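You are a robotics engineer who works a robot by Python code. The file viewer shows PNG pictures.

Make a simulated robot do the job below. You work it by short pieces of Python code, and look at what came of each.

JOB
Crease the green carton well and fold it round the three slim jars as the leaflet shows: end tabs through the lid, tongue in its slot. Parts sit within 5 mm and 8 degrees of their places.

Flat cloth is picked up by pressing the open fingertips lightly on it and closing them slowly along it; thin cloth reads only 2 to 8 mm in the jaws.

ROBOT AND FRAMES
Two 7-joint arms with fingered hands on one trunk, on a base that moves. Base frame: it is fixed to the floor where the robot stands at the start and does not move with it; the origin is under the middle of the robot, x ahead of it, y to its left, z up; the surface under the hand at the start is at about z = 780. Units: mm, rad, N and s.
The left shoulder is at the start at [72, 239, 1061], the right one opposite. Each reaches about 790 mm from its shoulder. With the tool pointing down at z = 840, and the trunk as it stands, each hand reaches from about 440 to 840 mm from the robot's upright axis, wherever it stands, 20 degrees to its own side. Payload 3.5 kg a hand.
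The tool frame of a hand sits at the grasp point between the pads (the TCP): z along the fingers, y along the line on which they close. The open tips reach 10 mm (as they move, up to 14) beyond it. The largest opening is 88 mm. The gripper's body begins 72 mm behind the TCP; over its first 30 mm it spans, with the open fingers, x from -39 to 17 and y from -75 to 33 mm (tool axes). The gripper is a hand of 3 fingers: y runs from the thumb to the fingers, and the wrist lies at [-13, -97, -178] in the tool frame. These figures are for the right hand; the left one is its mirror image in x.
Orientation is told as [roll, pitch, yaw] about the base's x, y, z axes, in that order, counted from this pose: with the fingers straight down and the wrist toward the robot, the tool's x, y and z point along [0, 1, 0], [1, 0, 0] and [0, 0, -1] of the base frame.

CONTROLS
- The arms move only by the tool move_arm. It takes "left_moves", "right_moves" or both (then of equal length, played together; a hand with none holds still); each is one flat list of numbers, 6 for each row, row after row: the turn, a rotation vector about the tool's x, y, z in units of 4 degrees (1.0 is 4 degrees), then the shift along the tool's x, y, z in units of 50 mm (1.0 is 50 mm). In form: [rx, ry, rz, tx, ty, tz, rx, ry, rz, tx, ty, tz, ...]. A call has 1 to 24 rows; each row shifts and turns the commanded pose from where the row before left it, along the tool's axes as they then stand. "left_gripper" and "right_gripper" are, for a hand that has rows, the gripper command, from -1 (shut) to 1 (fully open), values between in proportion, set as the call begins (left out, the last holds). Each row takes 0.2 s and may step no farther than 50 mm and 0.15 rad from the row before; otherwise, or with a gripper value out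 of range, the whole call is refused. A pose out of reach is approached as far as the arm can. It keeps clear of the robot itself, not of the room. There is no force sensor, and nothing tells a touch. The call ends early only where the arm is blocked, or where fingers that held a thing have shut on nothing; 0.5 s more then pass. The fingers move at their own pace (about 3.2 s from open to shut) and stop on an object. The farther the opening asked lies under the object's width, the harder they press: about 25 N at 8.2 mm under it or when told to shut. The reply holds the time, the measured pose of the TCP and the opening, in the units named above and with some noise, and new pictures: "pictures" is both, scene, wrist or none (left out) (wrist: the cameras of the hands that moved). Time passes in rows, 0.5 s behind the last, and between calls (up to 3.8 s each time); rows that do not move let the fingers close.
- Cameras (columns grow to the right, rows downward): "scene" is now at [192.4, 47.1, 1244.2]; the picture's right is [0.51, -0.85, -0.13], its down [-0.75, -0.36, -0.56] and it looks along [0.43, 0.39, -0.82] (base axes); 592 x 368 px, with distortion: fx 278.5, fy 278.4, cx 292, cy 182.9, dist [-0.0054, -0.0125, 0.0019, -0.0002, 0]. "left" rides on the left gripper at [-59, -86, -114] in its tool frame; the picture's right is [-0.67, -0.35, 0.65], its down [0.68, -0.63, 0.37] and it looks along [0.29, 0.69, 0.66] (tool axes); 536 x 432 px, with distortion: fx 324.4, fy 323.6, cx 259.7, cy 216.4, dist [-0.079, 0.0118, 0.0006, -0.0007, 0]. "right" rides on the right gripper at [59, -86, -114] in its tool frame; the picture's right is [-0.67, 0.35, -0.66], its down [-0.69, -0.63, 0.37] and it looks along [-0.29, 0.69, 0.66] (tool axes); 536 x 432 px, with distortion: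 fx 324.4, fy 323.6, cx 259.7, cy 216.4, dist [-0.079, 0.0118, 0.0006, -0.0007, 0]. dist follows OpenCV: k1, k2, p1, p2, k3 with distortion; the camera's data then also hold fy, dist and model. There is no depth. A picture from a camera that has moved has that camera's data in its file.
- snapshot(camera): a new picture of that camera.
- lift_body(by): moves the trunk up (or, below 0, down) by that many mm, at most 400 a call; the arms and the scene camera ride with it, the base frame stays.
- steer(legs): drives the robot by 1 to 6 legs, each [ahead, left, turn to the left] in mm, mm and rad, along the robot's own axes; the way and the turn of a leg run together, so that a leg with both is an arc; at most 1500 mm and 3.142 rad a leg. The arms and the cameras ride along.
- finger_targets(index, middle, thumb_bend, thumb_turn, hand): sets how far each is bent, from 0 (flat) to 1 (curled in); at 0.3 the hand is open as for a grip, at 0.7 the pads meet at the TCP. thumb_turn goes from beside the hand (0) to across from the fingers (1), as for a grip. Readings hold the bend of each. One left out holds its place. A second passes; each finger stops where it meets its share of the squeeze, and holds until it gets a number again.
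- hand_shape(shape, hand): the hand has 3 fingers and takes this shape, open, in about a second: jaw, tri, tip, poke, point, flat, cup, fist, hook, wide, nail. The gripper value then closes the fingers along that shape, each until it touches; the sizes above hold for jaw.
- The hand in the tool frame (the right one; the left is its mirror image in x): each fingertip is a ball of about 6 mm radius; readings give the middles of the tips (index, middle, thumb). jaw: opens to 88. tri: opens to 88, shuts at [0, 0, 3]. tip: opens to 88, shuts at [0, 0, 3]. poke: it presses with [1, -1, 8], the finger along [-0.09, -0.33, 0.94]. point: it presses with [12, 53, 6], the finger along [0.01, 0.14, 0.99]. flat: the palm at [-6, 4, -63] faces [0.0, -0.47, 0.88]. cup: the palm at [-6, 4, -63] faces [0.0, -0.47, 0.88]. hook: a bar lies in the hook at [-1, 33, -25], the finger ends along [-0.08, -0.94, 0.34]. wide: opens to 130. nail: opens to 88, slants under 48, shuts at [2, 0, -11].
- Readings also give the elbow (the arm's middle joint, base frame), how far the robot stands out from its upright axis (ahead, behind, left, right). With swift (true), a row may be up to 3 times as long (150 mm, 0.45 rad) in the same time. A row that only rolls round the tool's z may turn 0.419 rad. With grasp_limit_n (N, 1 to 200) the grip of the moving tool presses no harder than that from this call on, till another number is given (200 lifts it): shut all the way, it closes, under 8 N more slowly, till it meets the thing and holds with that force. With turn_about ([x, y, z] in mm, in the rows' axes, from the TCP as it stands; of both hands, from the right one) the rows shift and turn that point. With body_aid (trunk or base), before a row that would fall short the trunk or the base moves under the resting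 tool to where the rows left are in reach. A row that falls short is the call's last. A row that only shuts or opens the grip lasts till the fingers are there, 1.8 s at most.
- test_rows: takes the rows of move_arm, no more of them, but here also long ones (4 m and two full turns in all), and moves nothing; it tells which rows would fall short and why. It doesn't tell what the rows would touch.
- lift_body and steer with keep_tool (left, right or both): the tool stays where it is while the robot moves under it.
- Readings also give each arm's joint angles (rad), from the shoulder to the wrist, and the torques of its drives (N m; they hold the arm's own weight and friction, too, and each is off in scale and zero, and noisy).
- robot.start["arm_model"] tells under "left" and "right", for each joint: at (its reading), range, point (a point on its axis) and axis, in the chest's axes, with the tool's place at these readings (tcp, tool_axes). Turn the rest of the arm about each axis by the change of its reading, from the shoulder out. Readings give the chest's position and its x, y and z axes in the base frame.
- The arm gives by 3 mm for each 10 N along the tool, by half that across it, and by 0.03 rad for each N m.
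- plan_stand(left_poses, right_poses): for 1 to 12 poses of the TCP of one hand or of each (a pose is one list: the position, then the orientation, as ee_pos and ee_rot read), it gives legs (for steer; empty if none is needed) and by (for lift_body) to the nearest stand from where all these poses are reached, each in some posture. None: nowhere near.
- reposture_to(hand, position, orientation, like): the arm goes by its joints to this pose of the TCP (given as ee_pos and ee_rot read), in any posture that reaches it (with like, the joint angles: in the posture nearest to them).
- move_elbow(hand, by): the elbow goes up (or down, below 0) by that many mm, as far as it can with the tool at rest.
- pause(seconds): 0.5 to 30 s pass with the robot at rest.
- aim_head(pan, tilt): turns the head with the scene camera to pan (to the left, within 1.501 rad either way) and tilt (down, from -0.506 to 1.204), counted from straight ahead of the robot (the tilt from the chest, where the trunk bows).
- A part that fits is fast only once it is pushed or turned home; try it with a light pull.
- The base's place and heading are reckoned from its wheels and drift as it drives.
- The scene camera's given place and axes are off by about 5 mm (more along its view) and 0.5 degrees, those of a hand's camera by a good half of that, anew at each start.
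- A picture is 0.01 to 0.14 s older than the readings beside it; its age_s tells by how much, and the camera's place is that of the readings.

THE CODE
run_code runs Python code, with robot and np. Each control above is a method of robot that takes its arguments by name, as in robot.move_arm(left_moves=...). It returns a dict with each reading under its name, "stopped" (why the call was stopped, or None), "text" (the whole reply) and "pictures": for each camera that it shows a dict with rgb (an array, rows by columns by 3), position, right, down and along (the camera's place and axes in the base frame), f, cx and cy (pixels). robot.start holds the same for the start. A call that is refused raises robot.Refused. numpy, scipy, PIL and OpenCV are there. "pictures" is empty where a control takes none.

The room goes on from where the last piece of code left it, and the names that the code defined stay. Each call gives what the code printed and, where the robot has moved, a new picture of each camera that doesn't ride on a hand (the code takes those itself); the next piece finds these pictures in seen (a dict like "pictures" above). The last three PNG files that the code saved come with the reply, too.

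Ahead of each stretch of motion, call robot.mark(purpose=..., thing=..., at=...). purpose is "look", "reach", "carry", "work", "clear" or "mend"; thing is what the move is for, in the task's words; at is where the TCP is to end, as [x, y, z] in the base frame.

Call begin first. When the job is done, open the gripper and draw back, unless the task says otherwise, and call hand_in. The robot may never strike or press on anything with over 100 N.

Request:
begin()

```text
The code runs in /workdir/runs/start0.
time_s: 0.0
left_ee_pos: [300.0, 424.0, 1064.3]
left_ee_rot: [0.003, 0.0, -0.001]
left_opening: 87.9
left_shape: jaw
left_bend: [0.3, 0.3, 0.3, 0.97]
left_fingertips: [[-5.1, 49.0, 1.5], [9.1, 50.0, 2.2], [-0.3, -49.8, 0.2]]
left_joint angles: [-0.819, 1.337, 1.763, 2.281, 2.424, -1.833, 0.991]
left_joint torques: [-1.44, 4.75, 4.16, -2.23, -0.08, 0.14, 0.05]
left_elbow: [-19.4, 523.3, 1087.0]
right_ee_pos: [405.1, 9.9, 1087.7]
right_ee_rot: [0.001, 0.002, 0.001]
right_opening: 87.5
right_shape: jaw
right_bend: [0.3, 0.3, 0.3, 0.97]
right_fingertips: [[4.8, 49.5, 2.2], [-9.0, 49.3, 2.8], [-0.1, -50.6, 2.0]]
right_joint angles: [2.447, 0.838, -1.326, 2.049, -2.129, 1.953, -2.026]
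right_joint torques: [10.7, 1.93, 5.96, -4.66, -0.4, -0.28, 0.22]
right_elbow: [330.8, -291.0, 1275.2]
trunk travel left (down, up): [-144.0, 311.0]
robot x, y, heading: [0.5, -0.3, -0.0]
stands out: [469.0, 235.0, 597.0, 345.0]
chest position: [49.2, 2.1, 1060.5]
chest axes: [[0.9673, -0.0004, -0.2537], [0.0, 1.0, -0.0015], [0.2537, 0.0015, 0.9673]]
head pan, tilt: [0.559, 0.752]
at 0 s; pictures: scene
```

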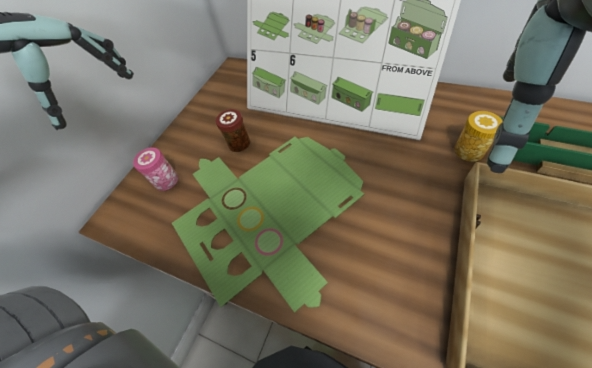

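```python
from PIL import Image
import cv2, json
print(robot.start.keys())
for k,v in robot.start.items():
    if k not in('pictures',): print(k, v if k!='text' else '')
p=robot.start['pictures']['scene']
print({k:v for k,v in p.items() if k!='rgb'})
def save(p,name,s=2,box=None):
    im=Image.fromarray(p['rgb'] if isinstance(p,dict) else p)
    if box: im=im.crop(box)
    im=im.resize((int(im.width*s),int(im.height*s)),Image.BICUBIC)
    im.save(name)
save(p,'s0.png',3)
l=robot.snapshot(camera='left'); r=robot.snapshot(camera='right')
print(l.keys(), l['pictures'].keys())
save(l['pictures']['left'],'l0.png'); save(r['pictures']['right'],'r0.png')
```

```text
dict_keys(['stopped', 'text', 'time_s', 'left_ee_pos', 'left_ee_rot', 'left_opening', 'left_shape', 'left_bend', 'left_fingertips', 'left_joint angles', 'left_joint torques', 'left_elbow', 'right_ee_pos', 'right_ee_rot', 'right_opening', 'right_shape', 'right_bend', 'right_fingertips', 'right_joint angles', 'right_joint torques', 'right_elbow', 'trunk travel left (down, up)', 'robot x, y, heading', 'stands out', 'chest position', 'chest axes', 'head pan, tilt', 'pictures', 'arm_model'])
stopped None
text 
time_s 0.0
left_ee_pos [300.0, 424.0, 1064.3]
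left_ee_rot [0.003, 0.0, -0.001]
left_opening 87.9
left_shape jaw
left_bend [0.3, 0.3, 0.3, 0.97]
left_fingertips [[-5.1, 49.0, 1.5], [9.1, 50.0, 2.2], [-0.3, -49.8, 0.2]]
left_joint angles [-0.819, 1.337, 1.763, 2.281, 2.424, -1.833, 0.991]
left_joint torques [-1.44, 4.75, 4.16, -2.23, -0.08, 0.14, 0.05]
left_elbow [-19.4, 523.3, 1087.0]
right_ee_pos [405.1, 9.9, 1087.7]
right_ee_rot [0.001, 0.002, 0.001]
right_opening 87.5
right_shape jaw
right_bend [0.3, 0.3, 0.3, 0.97]
right_fingertips [[4.8, 49.5, 2.2], [-9.0, 49.3, 2.8], [-0.1, -50.6, 2.0]]
right_joint angles [2.447, 0.838, -1.326, 2.049, -2.129, 1.953, -2.026]
right_joint torques [10.7, 1.93, 5.96, -4.66, -0.4, -0.28, 0.22]
right_elbow [330.8, -291.0, 1275.2]
trunk travel left (down, up) [-144.0, 311.0]
robot x, y, heading [0.5, -0.3, -0.0]
stands out [469.0, 235.0, 597.0, 345.0]
chest position [49.2, 2.1, 1060.5]
chest axes [[0.9673, -0.0004, -0.2537], [0.0, 1.0, -0.0015], [0.2537, 0.0015, 0.9673]]
head pan, tilt [0.559, 0.752]
arm_model {'left': {'at': [-0.81856, 1.3371, 1.76366, 2.28132, 2.42496, -1.8326, 0.99135], 'range': [[-1.15192, 2.96706], [-0.40143, 2.56563], [-2.56563, 2.56563], [0.03491, 2.51327], [-2.86234, 2.86234], [-2.86234, 2.86234], [-3.00197, 3.00197]], 'point': [[37.0, 171.4, 0.9], [22.5, 236.9, 7.0], [-11.1, 320.5, 0.0], [-75.5, 523.2, 7.9], [-18.7, 511.5, 84.4], [99.7, 433.1, 217.1], [142.9, 433.2, 183.1]], 'axis': [[0.0011, -0.9549, -0.2969], [0.6849, 0.2171, -0.6956], [0.3716, -0.9252, 0.0772], [0.7923, 0.2727, -0.5458], [-0.6092, 0.4033, -0.6828], [-0.8413, -0.4731, -0.2614], [-0.7859, -0.0012, 0.6183]], 'slides': [False, False, False, False, False, False, False], 'tcp': [238.8, 420.7, 69.9], 'tool_axes': [[0.0004, 1.0, 0.0025], [0.9668, -0.001, 0.2555], [0.2555, 0.0023, -0.9668]]}, 'right':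 {'at': [2.44782, 0.83811, -1.32575, 2.04832, -2.12983, 1.9532, -2.02685], 'range': [[-1.15192, 2.96706], [-0.40143, 2.56563], [-2.56563, 2.56563], [0.03491, 2.51327], [-2.86234, 2.86234], [-2.86234, 2.86234], [-3.00197, 3.00197]], 'point': [[37.2, -174.6, 0.4], [49.9, -231.6, 34.0], [99.3, -258.3, 104.8], [218.4, -293.0, 277.6], [221.8, -198.0, 290.2], [195.4, -6.8, 266.6], [238.6, -6.7, 232.6]], 'axis': [[-0.0004, -0.9558, 0.2941], [0.7704, -0.1878, -0.6093], [0.5473, -0.2954, 0.7831], [-0.8267, -0.0451, 0.5608], [-0.1358, 0.9833, -0.1211], [-0.0891, 0.3831, -0.9194], [0.7852, 0.002, -0.6193]], 'slides': [False, False, False, False, False, False, False], 'tcp': [334.3, 6.3, 119.3], 'tool_axes': [[-0.001, 1.0, 0.002], [0.9671, 0.0005, 0.2544], [0.2544, 0.0022, -0.9671]]}}
{'position': array([ 192.4,   47.1, 1244.2]), 'right': array([ 0.5126, -0.8482, -0.1332]), 'down': array([-0.7455, -0.3627, -0.5592]), 'along': array([ 0.426 ,  0.3859, -0.8183]), 'f': 278.5, 'cx': 292.0, 'cy': 182.9, 'fy': 278.4, 'dist': array([-0.0054, -0.0125,  0.0019, -0.0002,  0.    ]), 'model': 'radial', 'age_s': 0.024}
dict_keys(['stopped', 'text', 'taken', 'pictures']) dict_keys(['left'])
at 0 s; pictures: s0.png, l0.png, r0.png
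```

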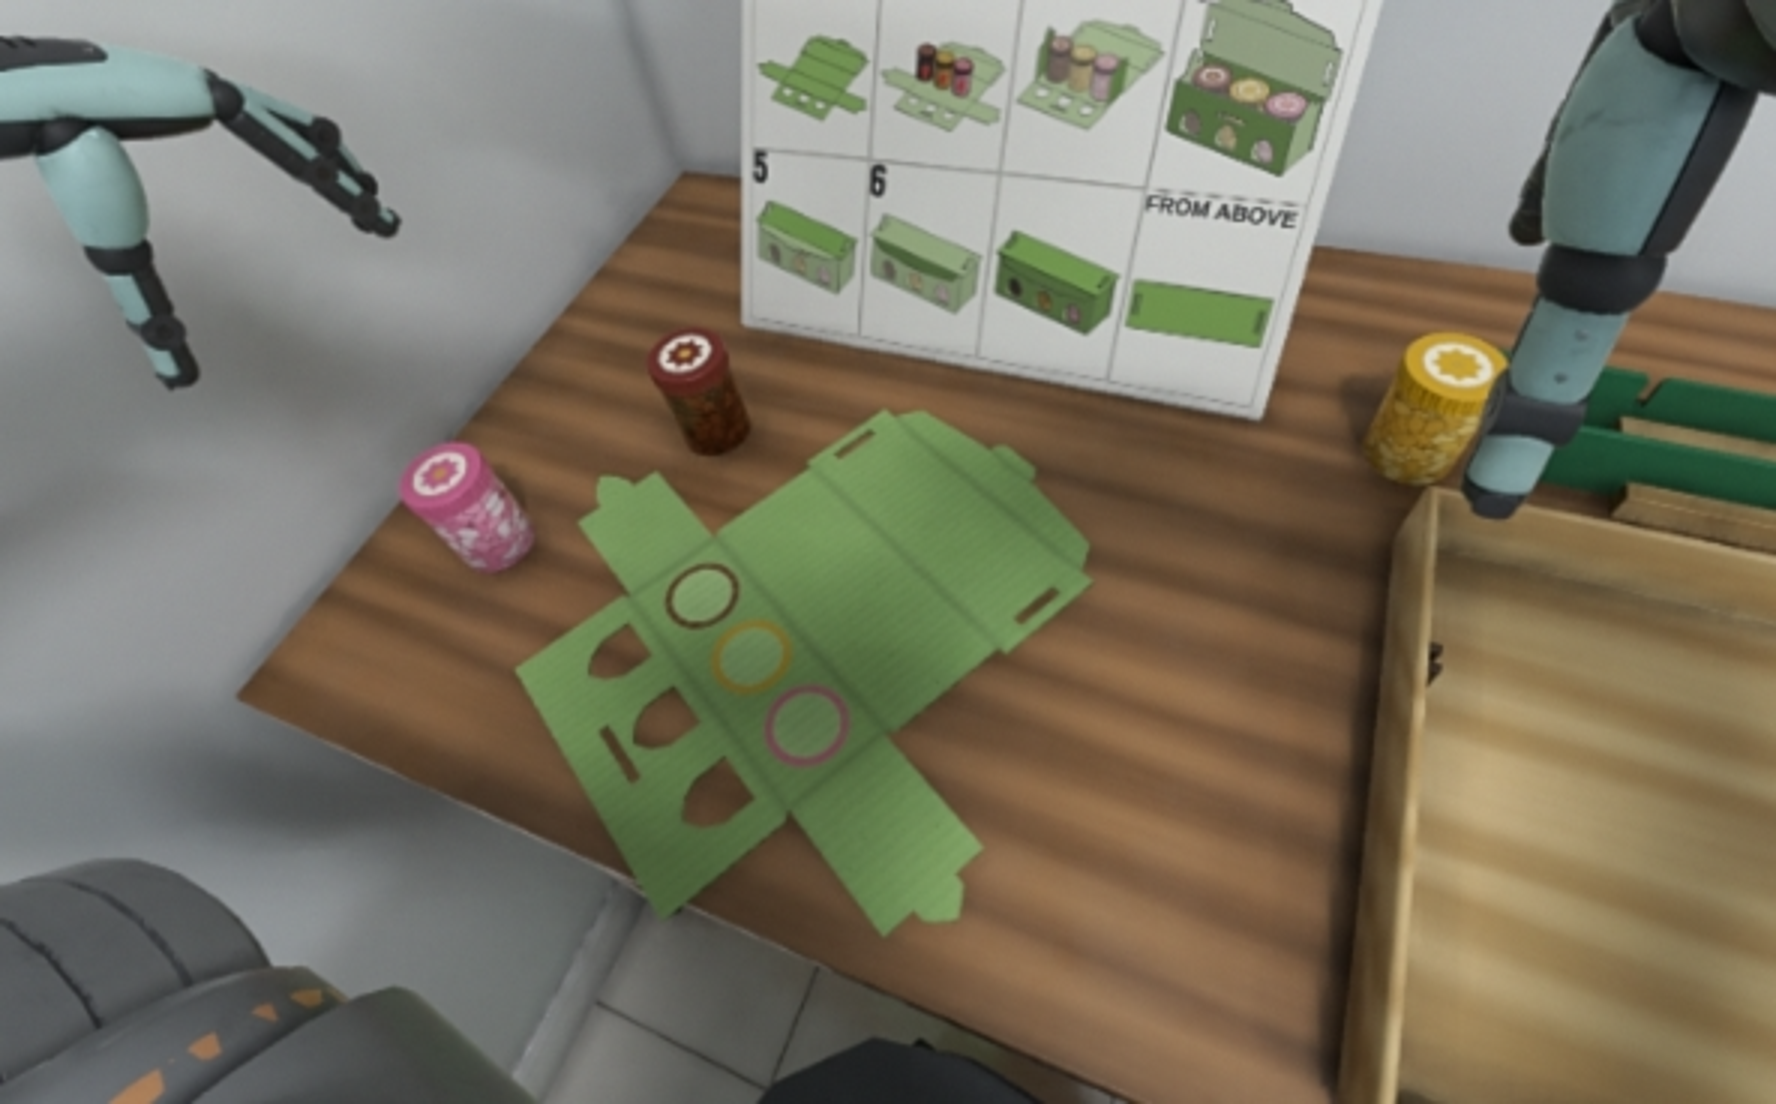

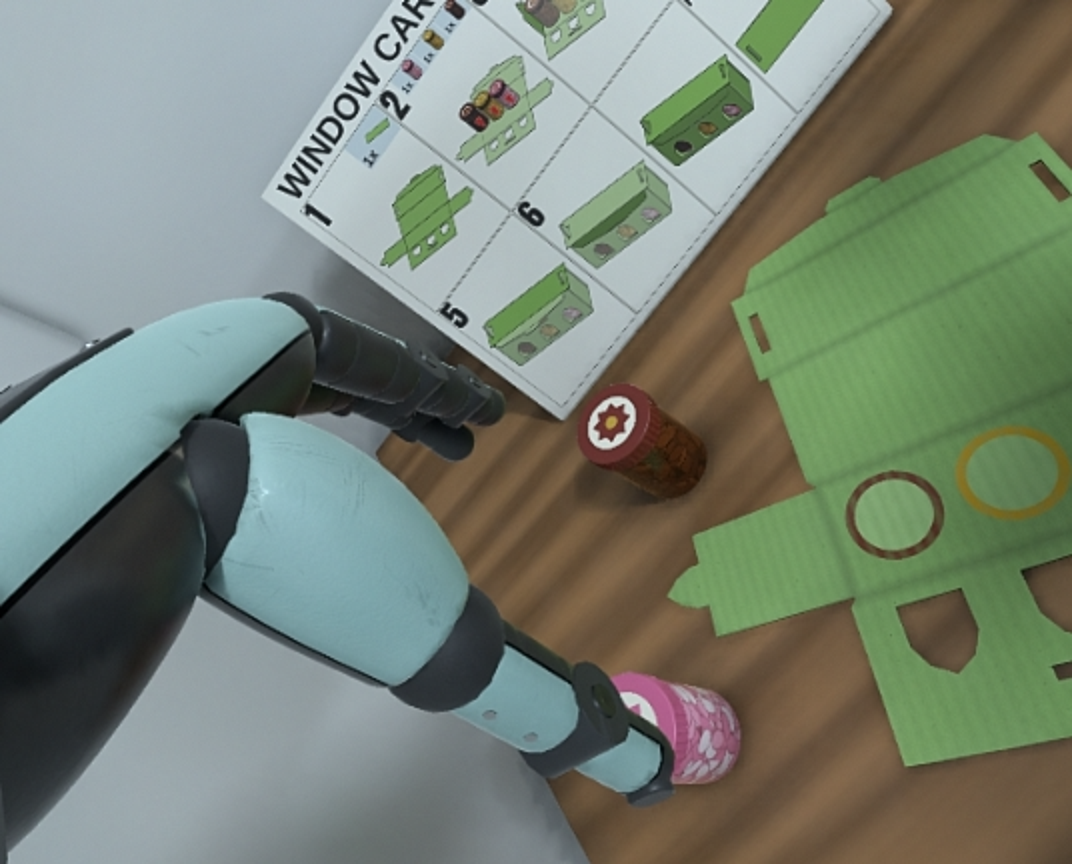

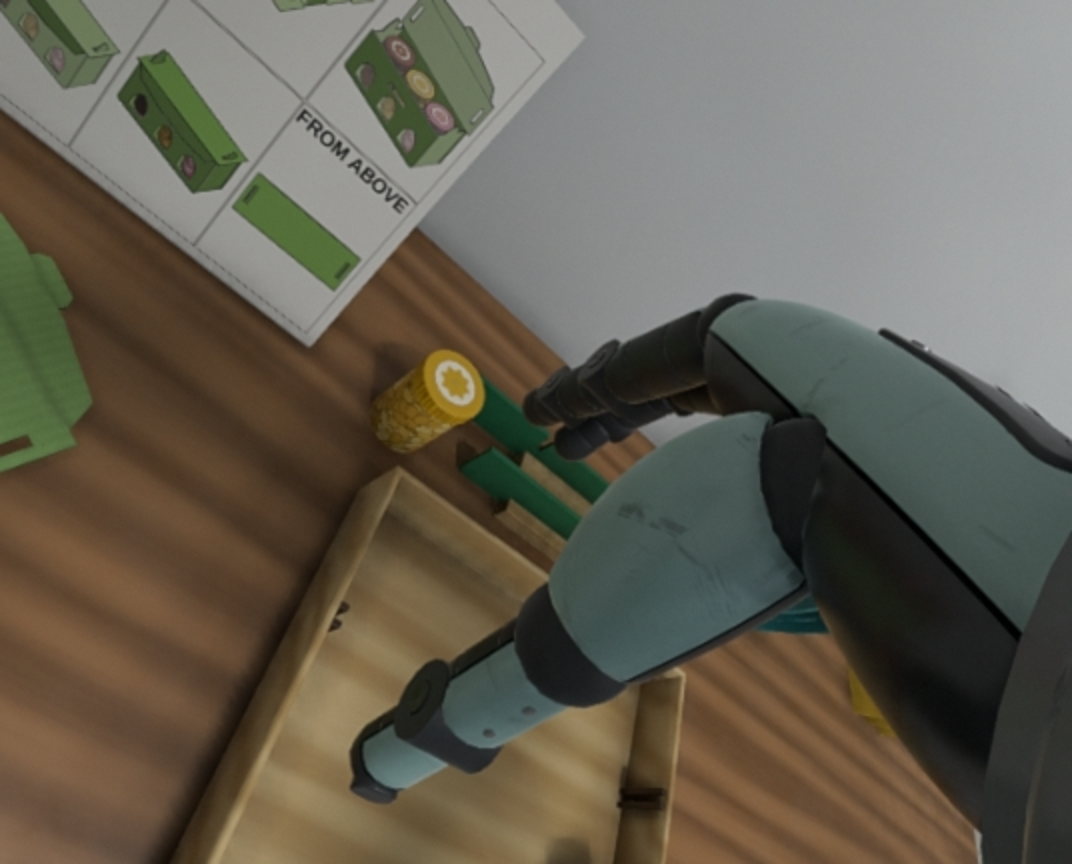

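```python
def Kd(p):
    return np.array([[p['f'],0,p['cx']],[0,p.get('fy',p['f']),p['cy']],[0,0,1.]]), np.array(p.get('dist',np.zeros(5)),float)
def Rc(p): return np.array([p['right'],p['down'],p['along']],float)
def ray(p,u,v):
    K,d=Kd(p)
    x=cv2.undistortPoints(np.array([[[u,v]]],float),K,d)[0,0]
    r=Rc(p).T@np.array([x[0],x[1],1.]); return np.array(p['position'],float), r/np.linalg.norm(r)
def onz(p,u,v,z=780):
    o,r=ray(p,u,v); return o+r*(z-o[2])/r[2]
def proj(p,P):
    P=np.atleast_2d(np.array(P,float)); K,d=Kd(p)
    c=(P-np.array(p['position']))@Rc(p).T
    x=c[:,0]/c[:,2]; y=c[:,1]/c[:,2]; r2=x*x+y*y
    k=1+d[0]*r2+d[1]*r2*r2+d[4]*r2**3
    xd=x*k+2*d[2]*x*y+d[3]*(r2+2*x*x); yd=y*k+d[2]*(r2+2*y*y)+2*d[3]*x*y
    uv=np.stack([K[0,0]*xd+K[0,2],K[1,1]*yd+K[1,2]],1)
    uv[(c[:,2]<=0)|(r2>3)]=-1e4
    return uv
def tri(obs):
    A=np.zeros((3,3));b=np.zeros(3);rs=[]
    for p,u,v in obs:
        o,r=ray(p,u,v);M=np.eye(3)-np.outer(r,r);A+=M;b+=M@o;rs.append((o,M))
    X=np.linalg.solve(A,b); return X,[np.linalg.norm(M@(X-o)) for o,M in rs]
def top(p,name,x0=100,x1=700,y0=-100,y1=600,z=780,s=2,grid=50):
    xs=x1-np.arange(int((x1-x0)*s))/s; ys=y1-np.arange(int((y1-y0)*s))/s
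    X,Y=np.meshgrid(xs,ys,indexing='ij')
    uv=proj(p,np.stack([X.ravel(),Y.ravel(),np.full(X.size,z)],1)).astype(np.float32)
    im=cv2.remap(p['rgb'],uv[:,0].reshape(X.shape),uv[:,1].reshape(X.shape),cv2.INTER_CUBIC)
    if grid:
        for x in range(int(np.ceil(x0/grid)*grid),int(x1)+1,grid):
            for y in range(int(np.ceil(y0/grid)*grid),int(y1)+1,grid):
                cv2.drawMarker(im,(int((y1-y)*s),int((x1-x)*s)),(0,0,255),cv2.MARKER_CROSS,7,1)
            cv2.putText(im,str(x),(2,int((x1-x)*s)),0,0.45,(255,255,0),1)
        for y in range(int(np.ceil(y0/grid)*grid),int(y1)+1,grid):
            cv2.putText(im,str(y),(int((y1-y)*s)-12,12),0,0.45,(255,255,0),1)
    if name: Image.fromarray(im).save(name)
    return im
S0=robot.start['pictures']['scene']; L0=l['pictures']['left']; R0=r['pictures']['right']
top(S0,'t0.png'); top(L0,'t1.png')
print(tri([(S0,516/3,668/3),(L0,906/2,766/2)]))
print(tri([(S0,658/3,471/3),(L0,693/2,535/2)]))
print(tri([(S0,886/3,409/3),(L0,731/2,302/2)]))
print(tri([(S0,1092/3,581/3),(L0,1037/2,133/2),(R0,76/2,444/2)]))
save(S0,'lf.png',6,(240,0,470,145))
```

```text
(array([253.12944925, 440.32426101, 772.42927032]), [np.float64(5.326656494991185), np.float64(5.326656494991265)])
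(array([430.09402222, 458.30882688, 779.39817369]), [np.float64(7.0741432703855045), np.float64(7.074143270385584)])
(array([553.0272293 , 326.46540206, 785.34924874]), [np.float64(6.991185985289885), np.float64(6.991185985289811)])
(array([476.90583782, 129.3545138 , 787.50766933]), [np.float64(6.910924073343173), np.float64(3.8753278923576393), np.float64(3.705143746906993)])
at 0 s; pictures: t0.png, t1.png, lf.png
```

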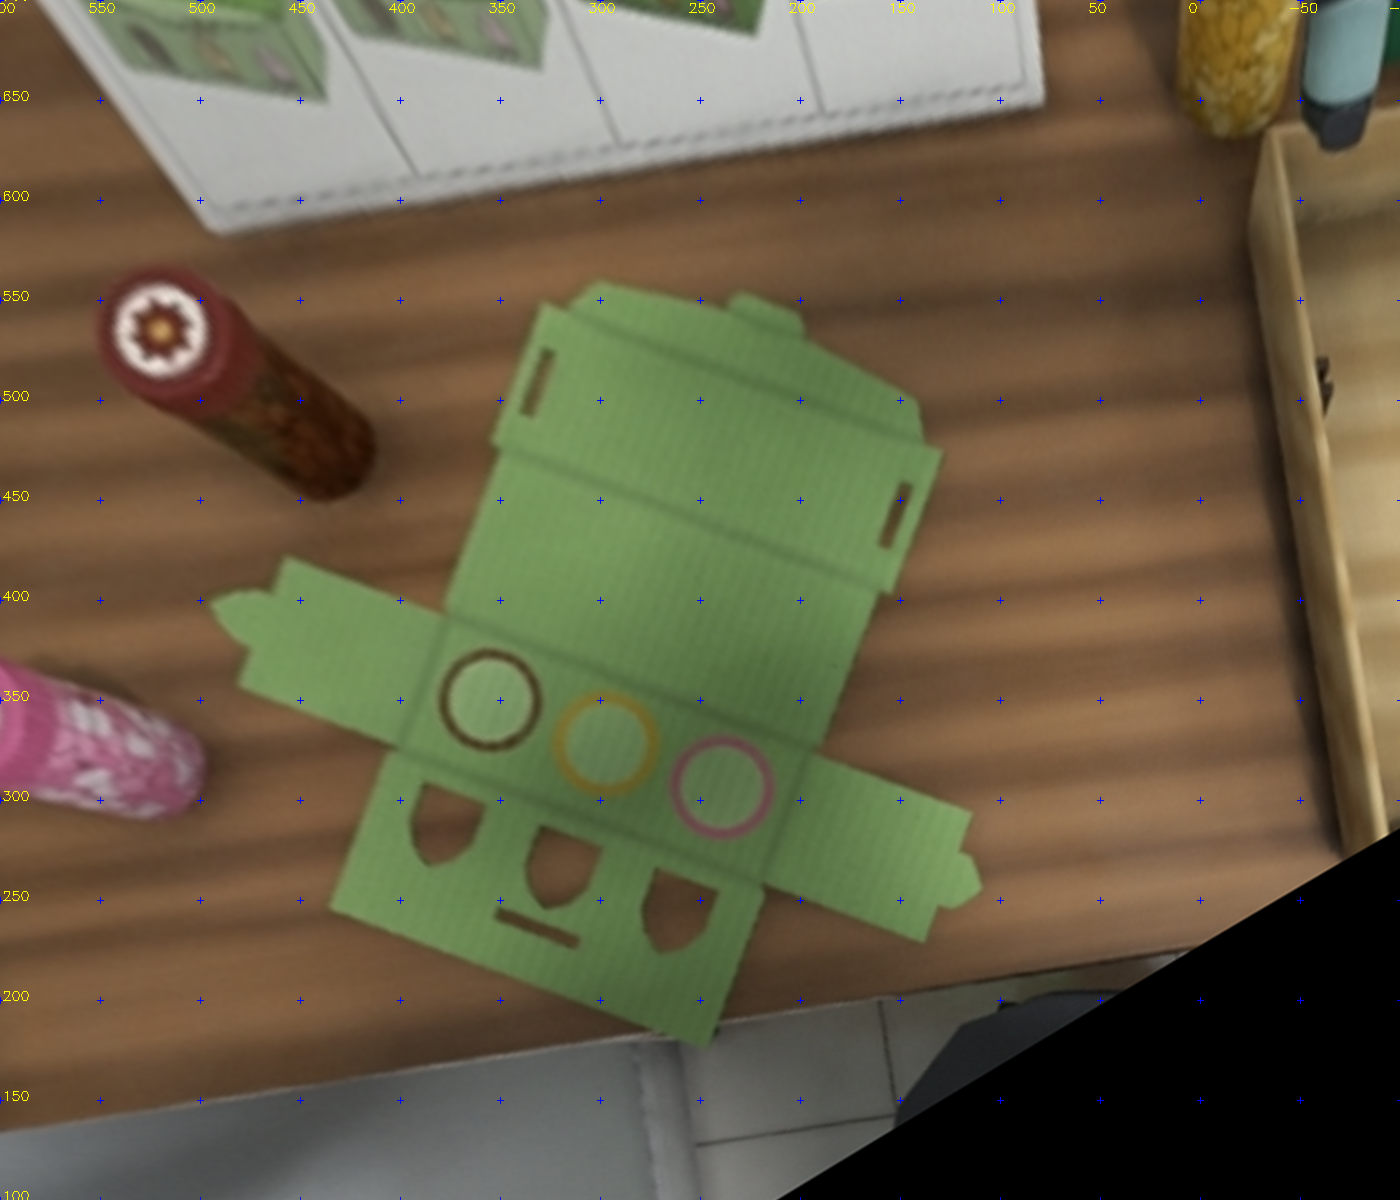

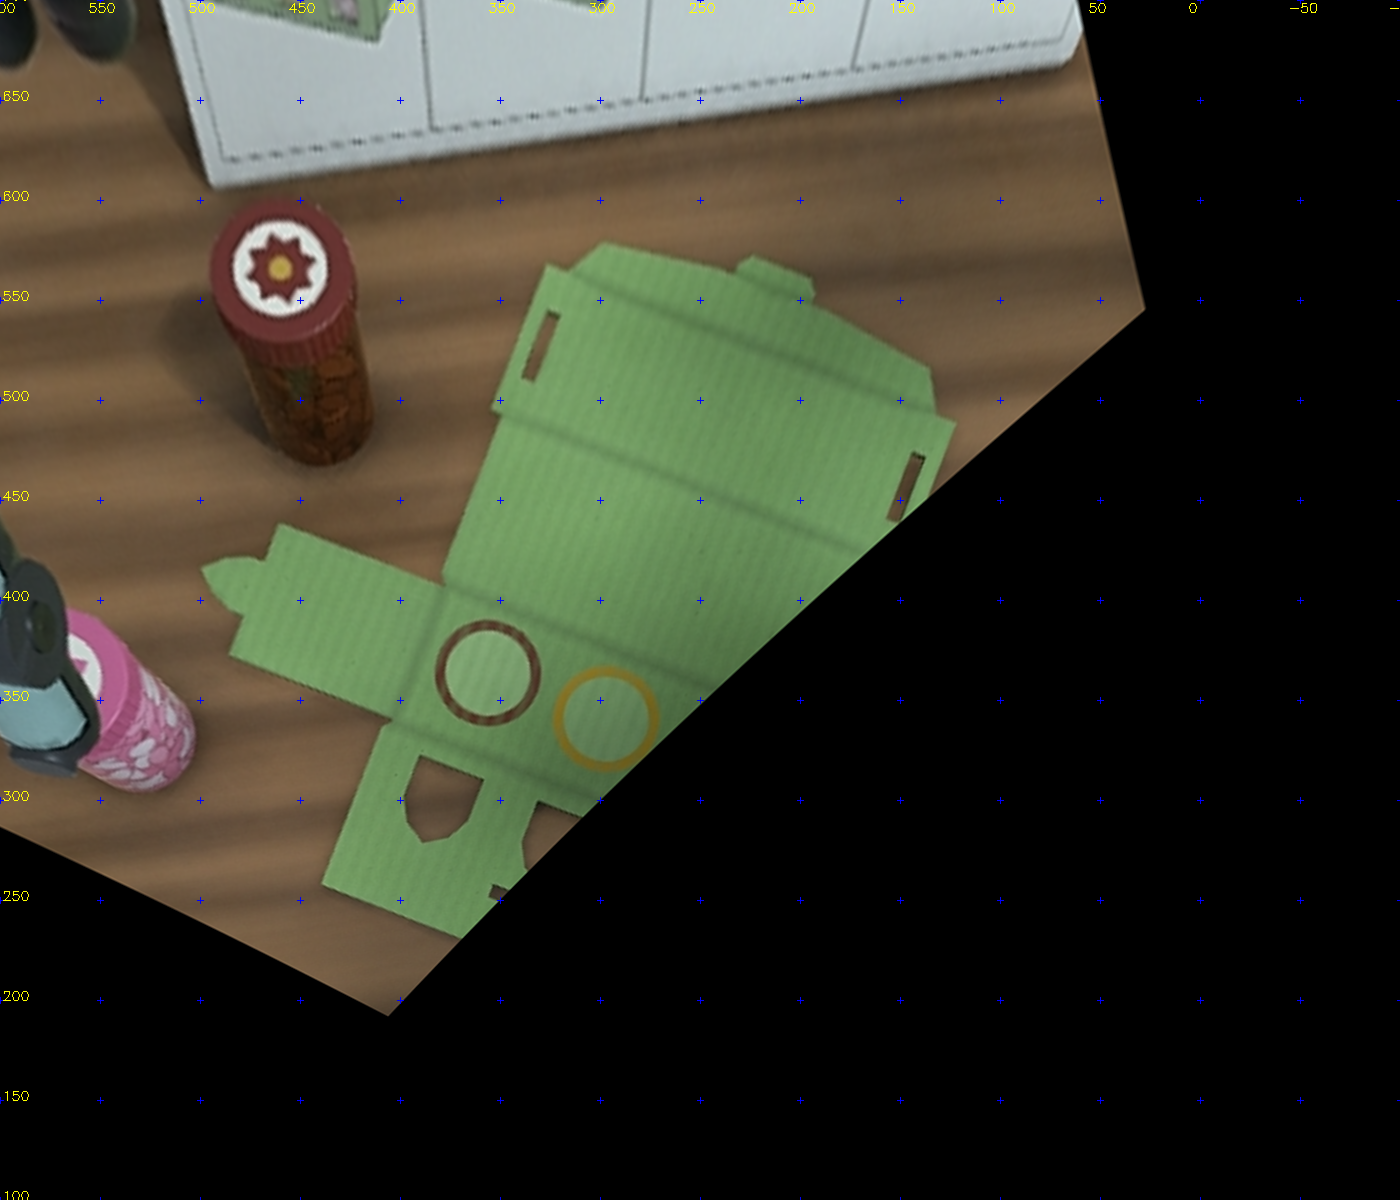

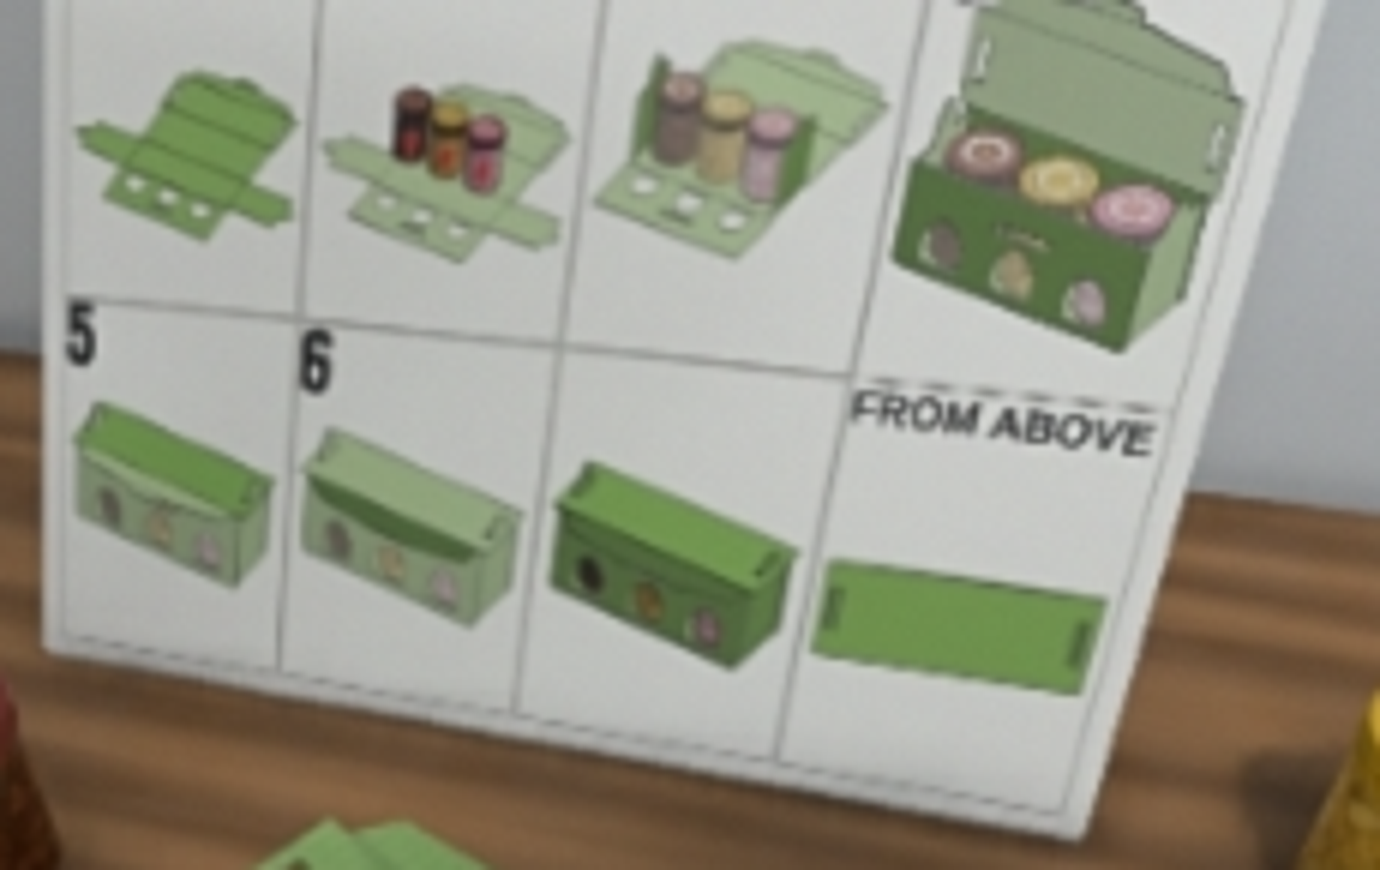

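```python
from scipy.spatial.transform import Rotation as Rot
B0=np.array([[0,1,0],[1,0,0],[0,0,-1.]]).T
def rpy2R(rpy): return Rot.from_euler('xyz',rpy).as_matrix()@B0
def R2rpy(R): return Rot.from_matrix(R@B0.T).as_euler('xyz')
ST=dict(robot.start)
def pose(h,st=None):
    st=st or ST
    return np.array(st[h+'_ee_pos'],float), rpy2R(st[h+'_ee_rot'])
def tips(h,st=None):
    st=st or ST
    p,R=pose(h,st); return p+np.array(st[h+'_fingertips'])@R.T
def mark_im(p,pts,name,s=3,box=None,rad=None,lines=None):
    im=p['rgb'].copy(); x0=y0=0
    if box: x0,y0,x1,y1=box; im=im[y0:y1,x0:x1]
    im=cv2.resize(im,None,fx=s,fy=s,interpolation=cv2.INTER_CUBIC)
    f=lambda uv:(int(round((uv[0]-x0+.5)*s-.5)),int(round((uv[1]-y0+.5)*s-.5)))
    for P in pts:
        uv=proj(p,P)[0]; cv2.drawMarker(im,f(uv),(255,0,0),cv2.MARKER_CROSS,9,1)
        if rad: cv2.circle(im,f(uv),int(rad*p['f']/np.dot(P-p['position'],p['along'])*s),(255,255,0),1)
    for L in (lines or []):
        L=np.array(L); 
        for a,b in zip(L[:-1],L[1:]):
            uv=proj(p,np.linspace(a,b,6))
            if uv.min()<-5000: continue
            for i in range(5): cv2.line(im,f(uv[i]),f(uv[i+1]),(255,0,0),1,cv2.LINE_AA)
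    if name: Image.fromarray(im).save(name)
    return im
mark_im(S0,list(tips('left'))+list(tips('right')),'a.png',3,rad=6)
mark_im(L0,tips('left'),'b.png',2,rad=6)
mark_im(R0,tips('right'),'c.png',2,rad=6)
for uv in [(645,905),(545,1095)]: print('floor',onz(S0,uv[0]/3,uv[1]/3,0))
for uv in [(238,695),(683,173),(1320,245),(1776,305),(1100,1095)]: print('table',onz(S0,uv[0]/3,uv[1]/3,780))
```

```text
floor [151.41615625 615.42927915   0.        ]
floor [-101.2069691   580.59859425    0.        ]
table [136.01189759 603.00184614 780.        ]
table [751.71712139 695.27511734 780.        ]
table [852.56408862  91.38747871 780.        ]
table [ 904.66819109 -213.3461462   780.        ]
table [221.05255943  16.6371471  780.        ]
at 0 s; pictures: a.png, b.png, c.png
```

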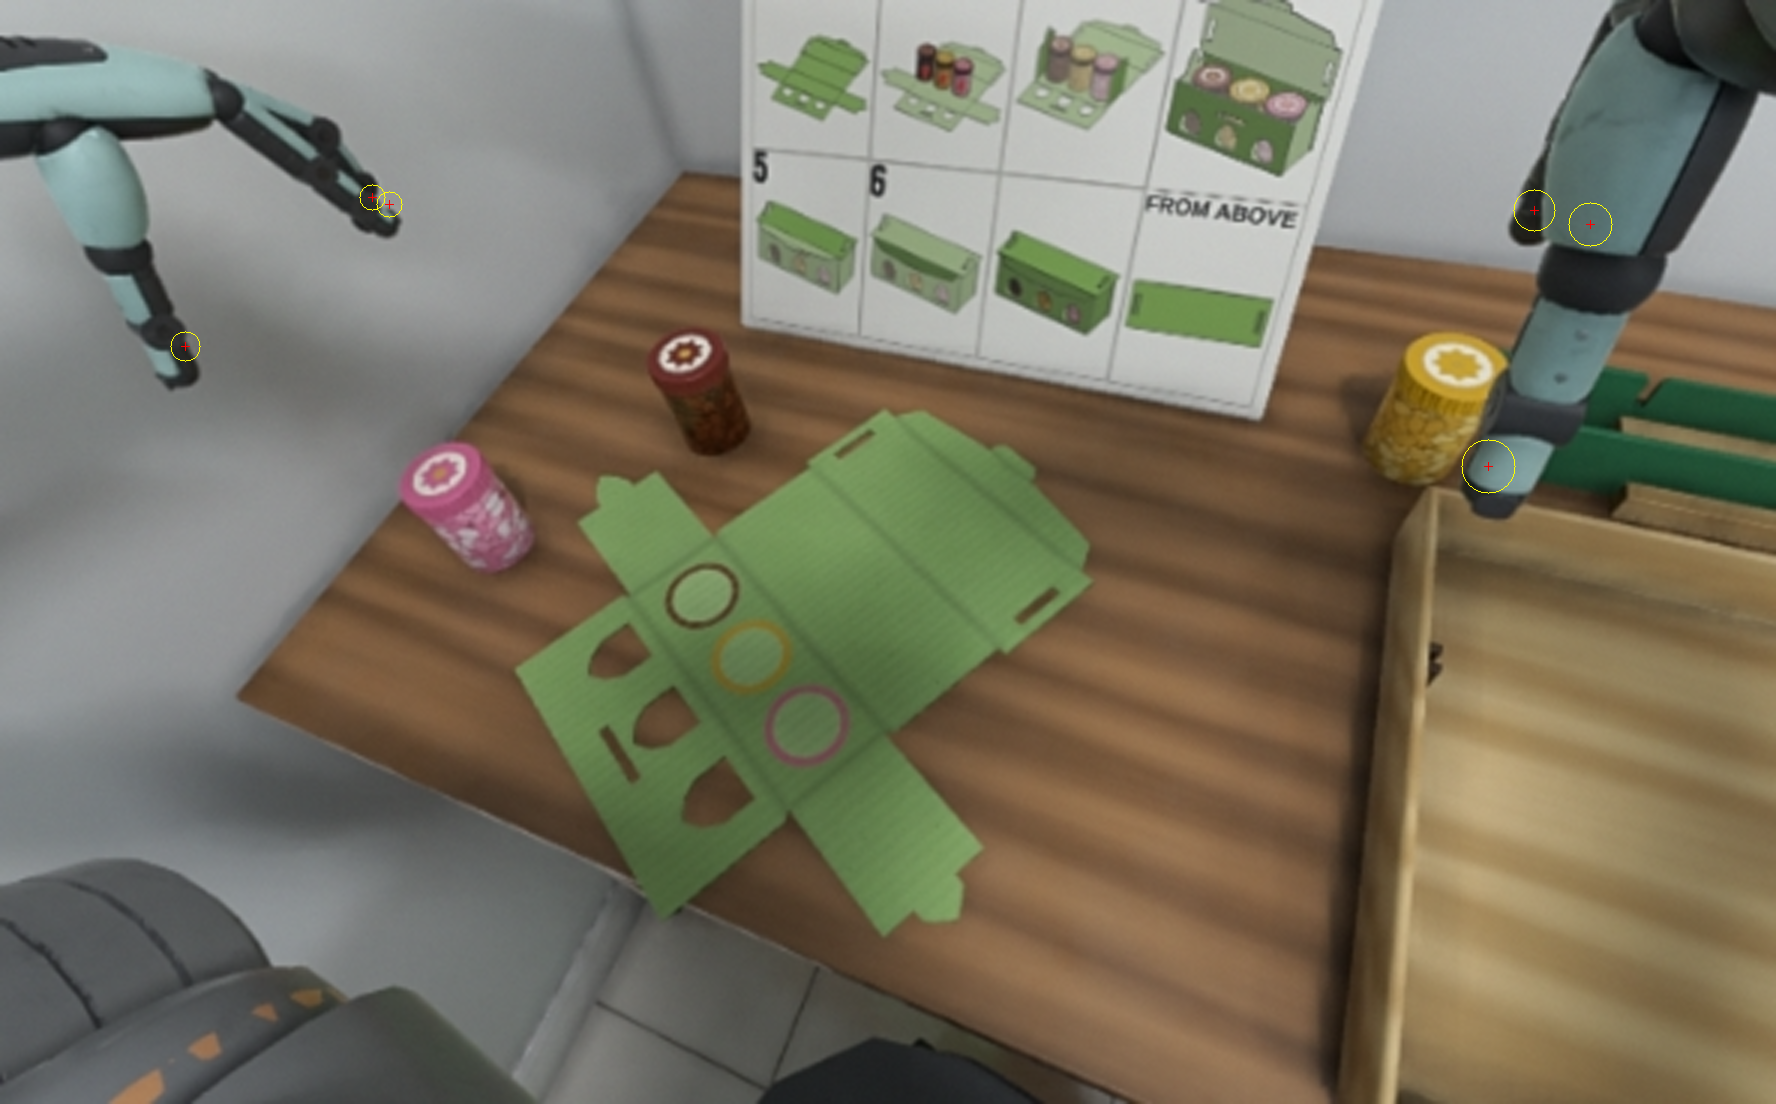

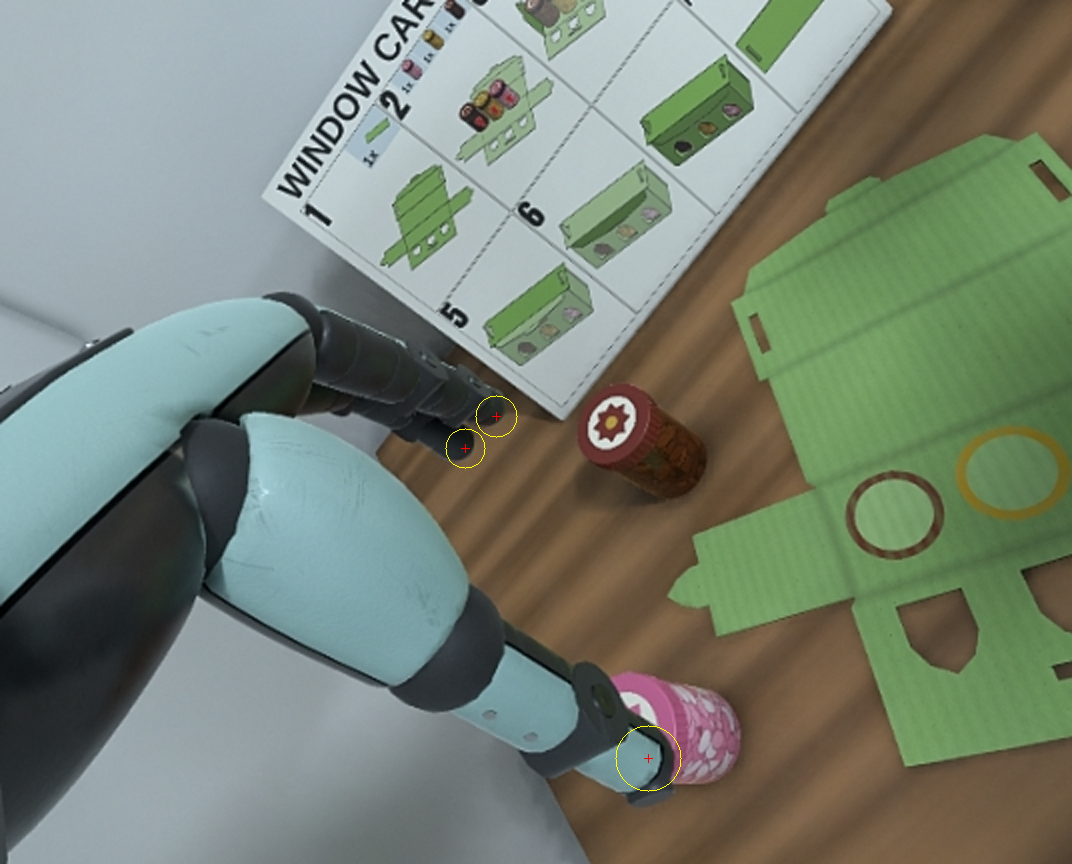

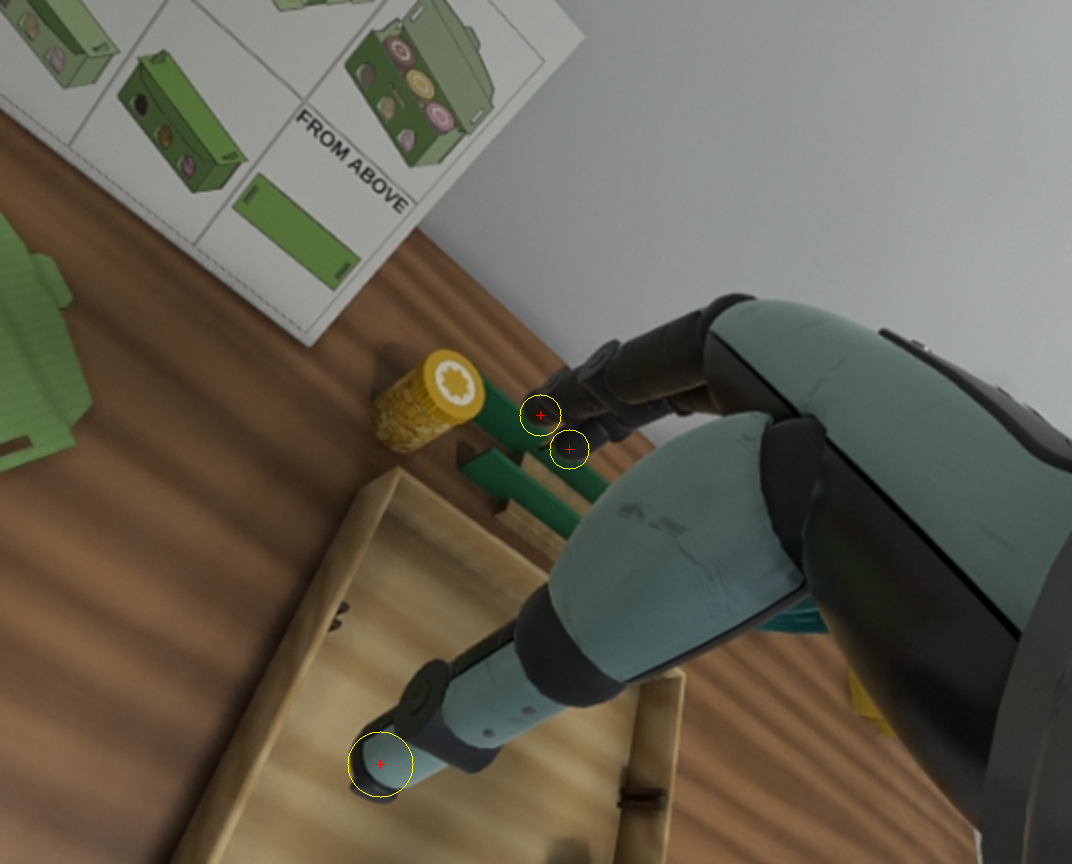

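```python
def upd(r):
    for k,v in r.items():
        if k not in ('pictures','text'): ST[k]=v
    if r.get('stopped'): print('STOPPED:',r['stopped'])
    return r
def snap(c,n=4):
    ps=[robot.snapshot(camera=c)['pictures'][c] for i in range(n)]
    p=dict(ps[-1]); p['rgb']=np.clip(np.mean([q['rgb'] for q in ps],0)+.5,0,255).astype(np.uint8)
    for k in ('position','right','down','along'): p[k]=np.mean([q[k] for q in ps],0)
    p['spread']=np.std([q['position'] for q in ps],0)
    return p
S0=snap('scene',6);L0=snap('left',6);R0=snap('right',6); ST0=dict(ST)
print(S0['spread'],L0['spread'],R0['spread'], robot.snapshot(camera='left')['text'])
robot.mark(purpose='look',thing='leaflet',at=ST['left_ee_pos'])
r=upd(robot.aim_head(pan=0.5,tilt=0.42))
S1=snap('scene',6)
save(S1,'lf.png',6,(200,30,450,260))
print(r['text'])
t=robot.test_rows(left_moves=[0,0,0,-2,3,2])
print(t)
```

```text
[0. 0. 0.] [0.00000000e+00 5.68434189e-14 0.00000000e+00] [5.68434189e-14 0.00000000e+00 0.00000000e+00] taken
time_s: 1.2
left_ee_pos: [300.2, 423.5, 1063.8]
left_ee_rot: [0.001, 0.002, -0.001]
left_opening: 87.9
left_shape: jaw
left_bend: [0.3, 0.3, 0.3, 0.97]
left_fingertips: [[-5.1, 49.0, 1.5], [9.1, 50.0, 2.2], [-0.3, -49.8, 0.2]]
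left_joint angles: [-0.82, 1.337, 1.766, 2.281, 2.428, -1.834, 0.991]
left_joint torques: [-1.53, 4.85, 4.04, -2.27, -0.07, 0.12, 0.07]
left_elbow: [-25.6, 522.6, 1085.1]
right_ee_pos: [405.3, 9.7, 1087.9]
right_ee_rot: [-0.001, 0.004, 0.001]
right_opening: 87.6
right_shape: jaw
right_bend: [0.3, 0.3, 0.3, 0.97]
right_fingertips: [[4.8, 49.5, 2.2], [-9.0, 49.3, 2.8], [-0.1, -50.6, 2.0]]
right_joint angles: [2.449, 0.838, -1.326, 2.047, -2.129, 1.953, -2.03]
right_joint torques: [10.29, 2.39, 5.88, -4.45, -0.34, -0.26, 0.2]
right_elbow: [330.8, -291.0, 1275.2]
trunk travel left (down, up): [-144.0, 311.0]
robot x, y, heading: [0.5, -0.3, -0.0]
stands out: [469.0, 235.0, 597.0, 345.0]
chest position: [49.2, 2.1, 1060.5]
chest axes: [[0.9673, -0.0004, -0.2537], [0.0, 1.0, -0.0015], [0.2537, 0.0015, 0.9673]]
head pan, tilt: [0.499, 0.421]
{'stopped': None, 'text': 'every row is in reach\nleft fingertips at the last pose, as now bent (base frame): [[498.0, 318.0, 964.0], [499.0, 332.0, 963.0], [399.0, 323.0, 965.0]]', 'every row is in reach': '', 'left fingertips at the last pose, as now bent (base frame)': [[498.0, 318.0, 964.0], [499.0, 332.0, 963.0], [399.0, 323.0, 965.0]], 'pictures': {}}
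at 1 s; pictures: scene, lf.png
```

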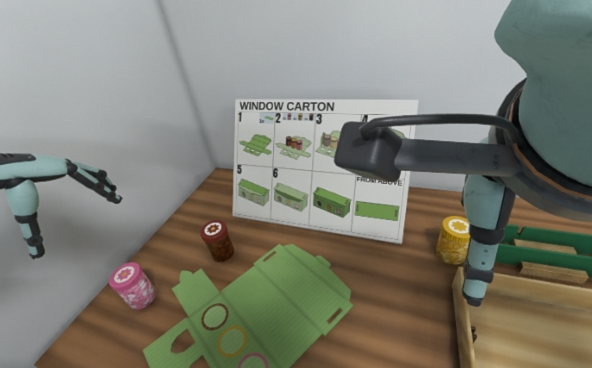

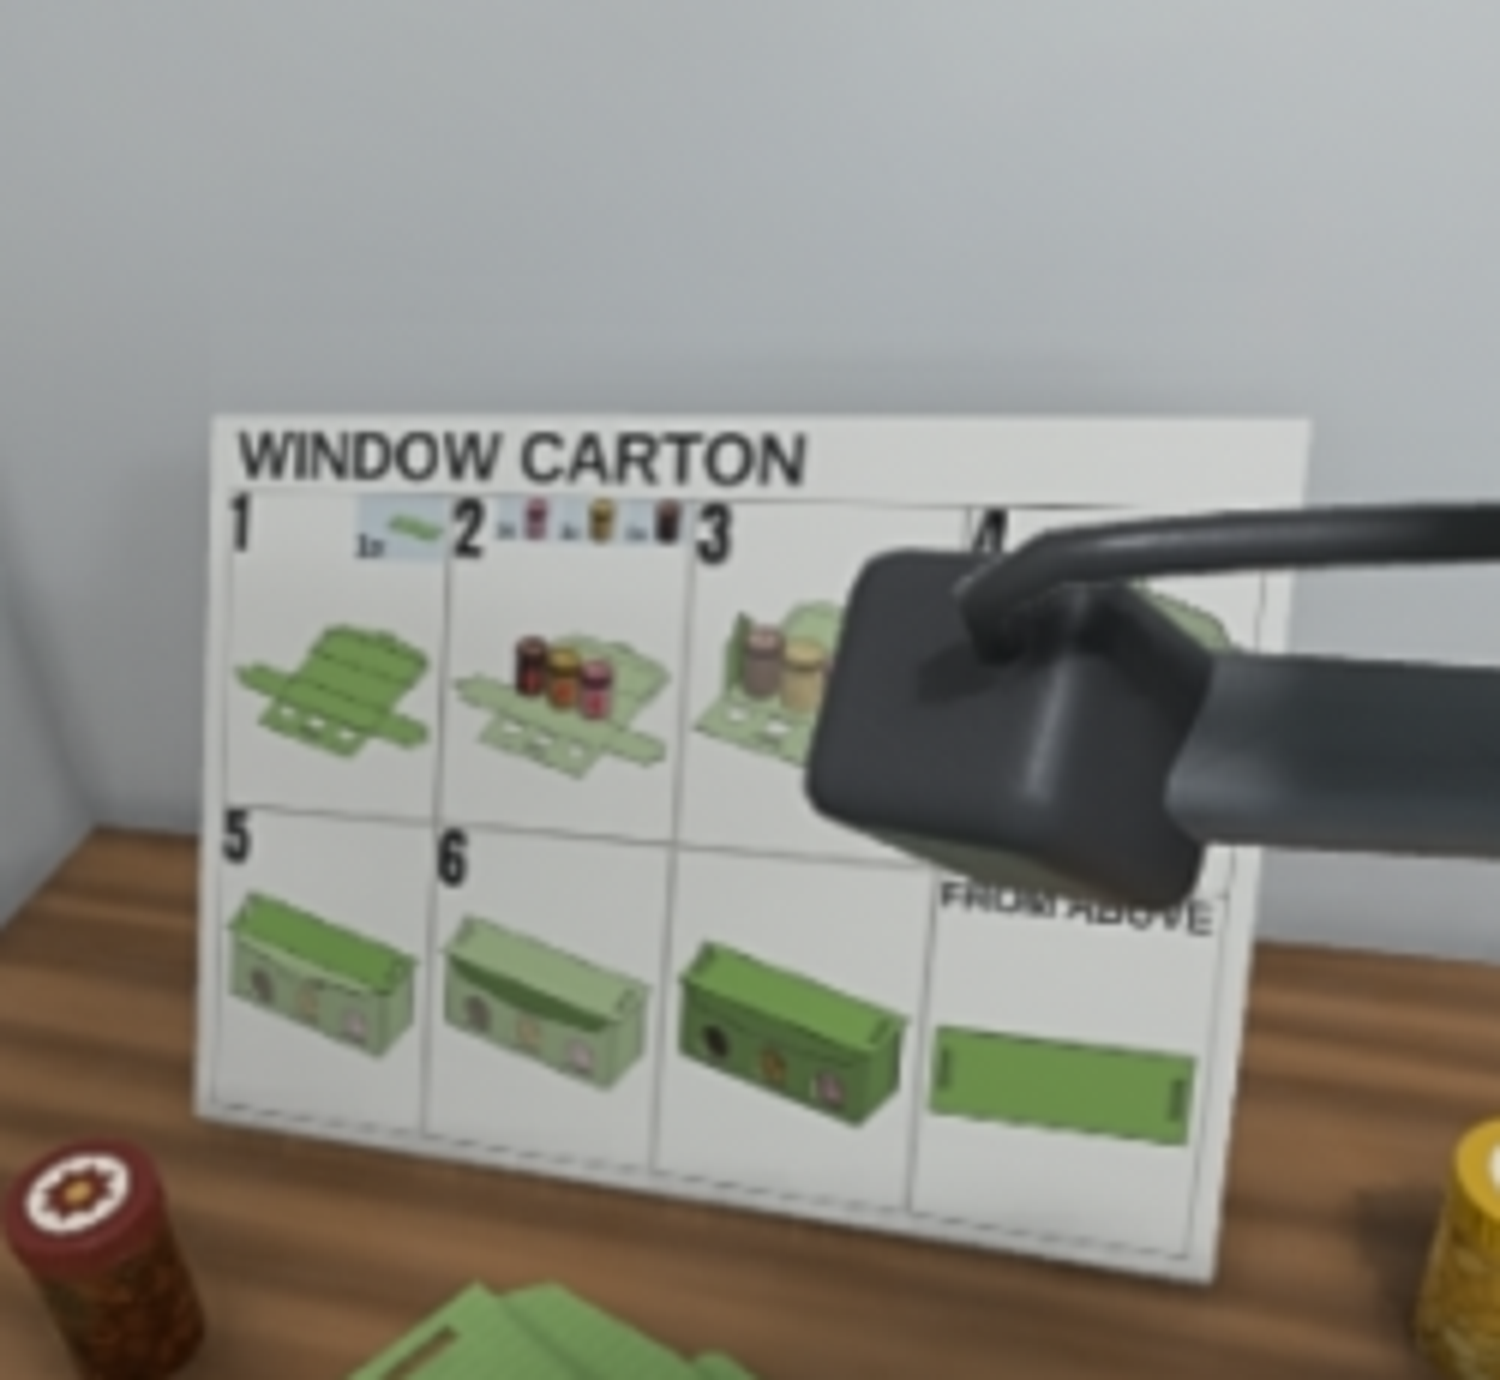

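```python
def rect(p,O,ea,eb,a0,a1,b0,b1,s=3,name=None,grid=20,lines=None):
    # image up = ea, image left = eb
    As=a1-np.arange(int((a1-a0)*s))/s; Bs=b1-np.arange(int((b1-b0)*s))/s
    A,B=np.meshgrid(As,Bs,indexing='ij')
    P=np.array(O)+A.reshape(-1,1)*np.array(ea)+B.reshape(-1,1)*np.array(eb)
    uv=proj(p,P).astype(np.float32)
    im=cv2.remap(p['rgb'],uv[:,0].reshape(A.shape),uv[:,1].reshape(A.shape),cv2.INTER_CUBIC)
    if grid:
        for x in range(int(np.ceil(a0/grid)*grid),int(a1)+1,grid):
            for y in range(int(np.ceil(b0/grid)*grid),int(b1)+1,grid):
                cv2.drawMarker(im,(int((b1-y)*s),int((a1-x)*s)),(0,0,255),cv2.MARKER_CROSS,5,1)
            cv2.putText(im,str(x),(2,int((a1-x)*s)+4),0,0.4,(255,255,0),1)
        for y in range(int(np.ceil(b0/grid)*grid),int(b1)+1,grid):
            cv2.putText(im,str(y),(int((b1-y)*s)-12,12),0,0.4,(255,255,0),1)
    for L in (lines or []):
        pts=np.array([[(b1-b)*s,(a1-a)*s] for a,b in L]); cv2.polylines(im,[np.round(pts*16).astype(np.int32)],False,(255,0,0),1,cv2.LINE_AA,4)
    if name: Image.fromarray(im).save(name)
    return im
def axes(yaw): return np.array([np.cos(yaw),np.sin(yaw),0]),np.array([-np.sin(yaw),np.cos(yaw),0])
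ea,eb=axes(np.radians(-20.3))
rect(S0,[328,297,780],ea,eb,-130,250,-220,230,3.5,'a.png')
ea,eb=axes(np.radians(-21))
rect(L0,[341,297,780],ea,eb,-130,260,-130,230,4,'b.png')
rect(R0,[335,297,780],ea,eb,100,260,-130,80,6,'c.png')
```

```text
at 1 s; pictures: a.png, b.png, c.png
```

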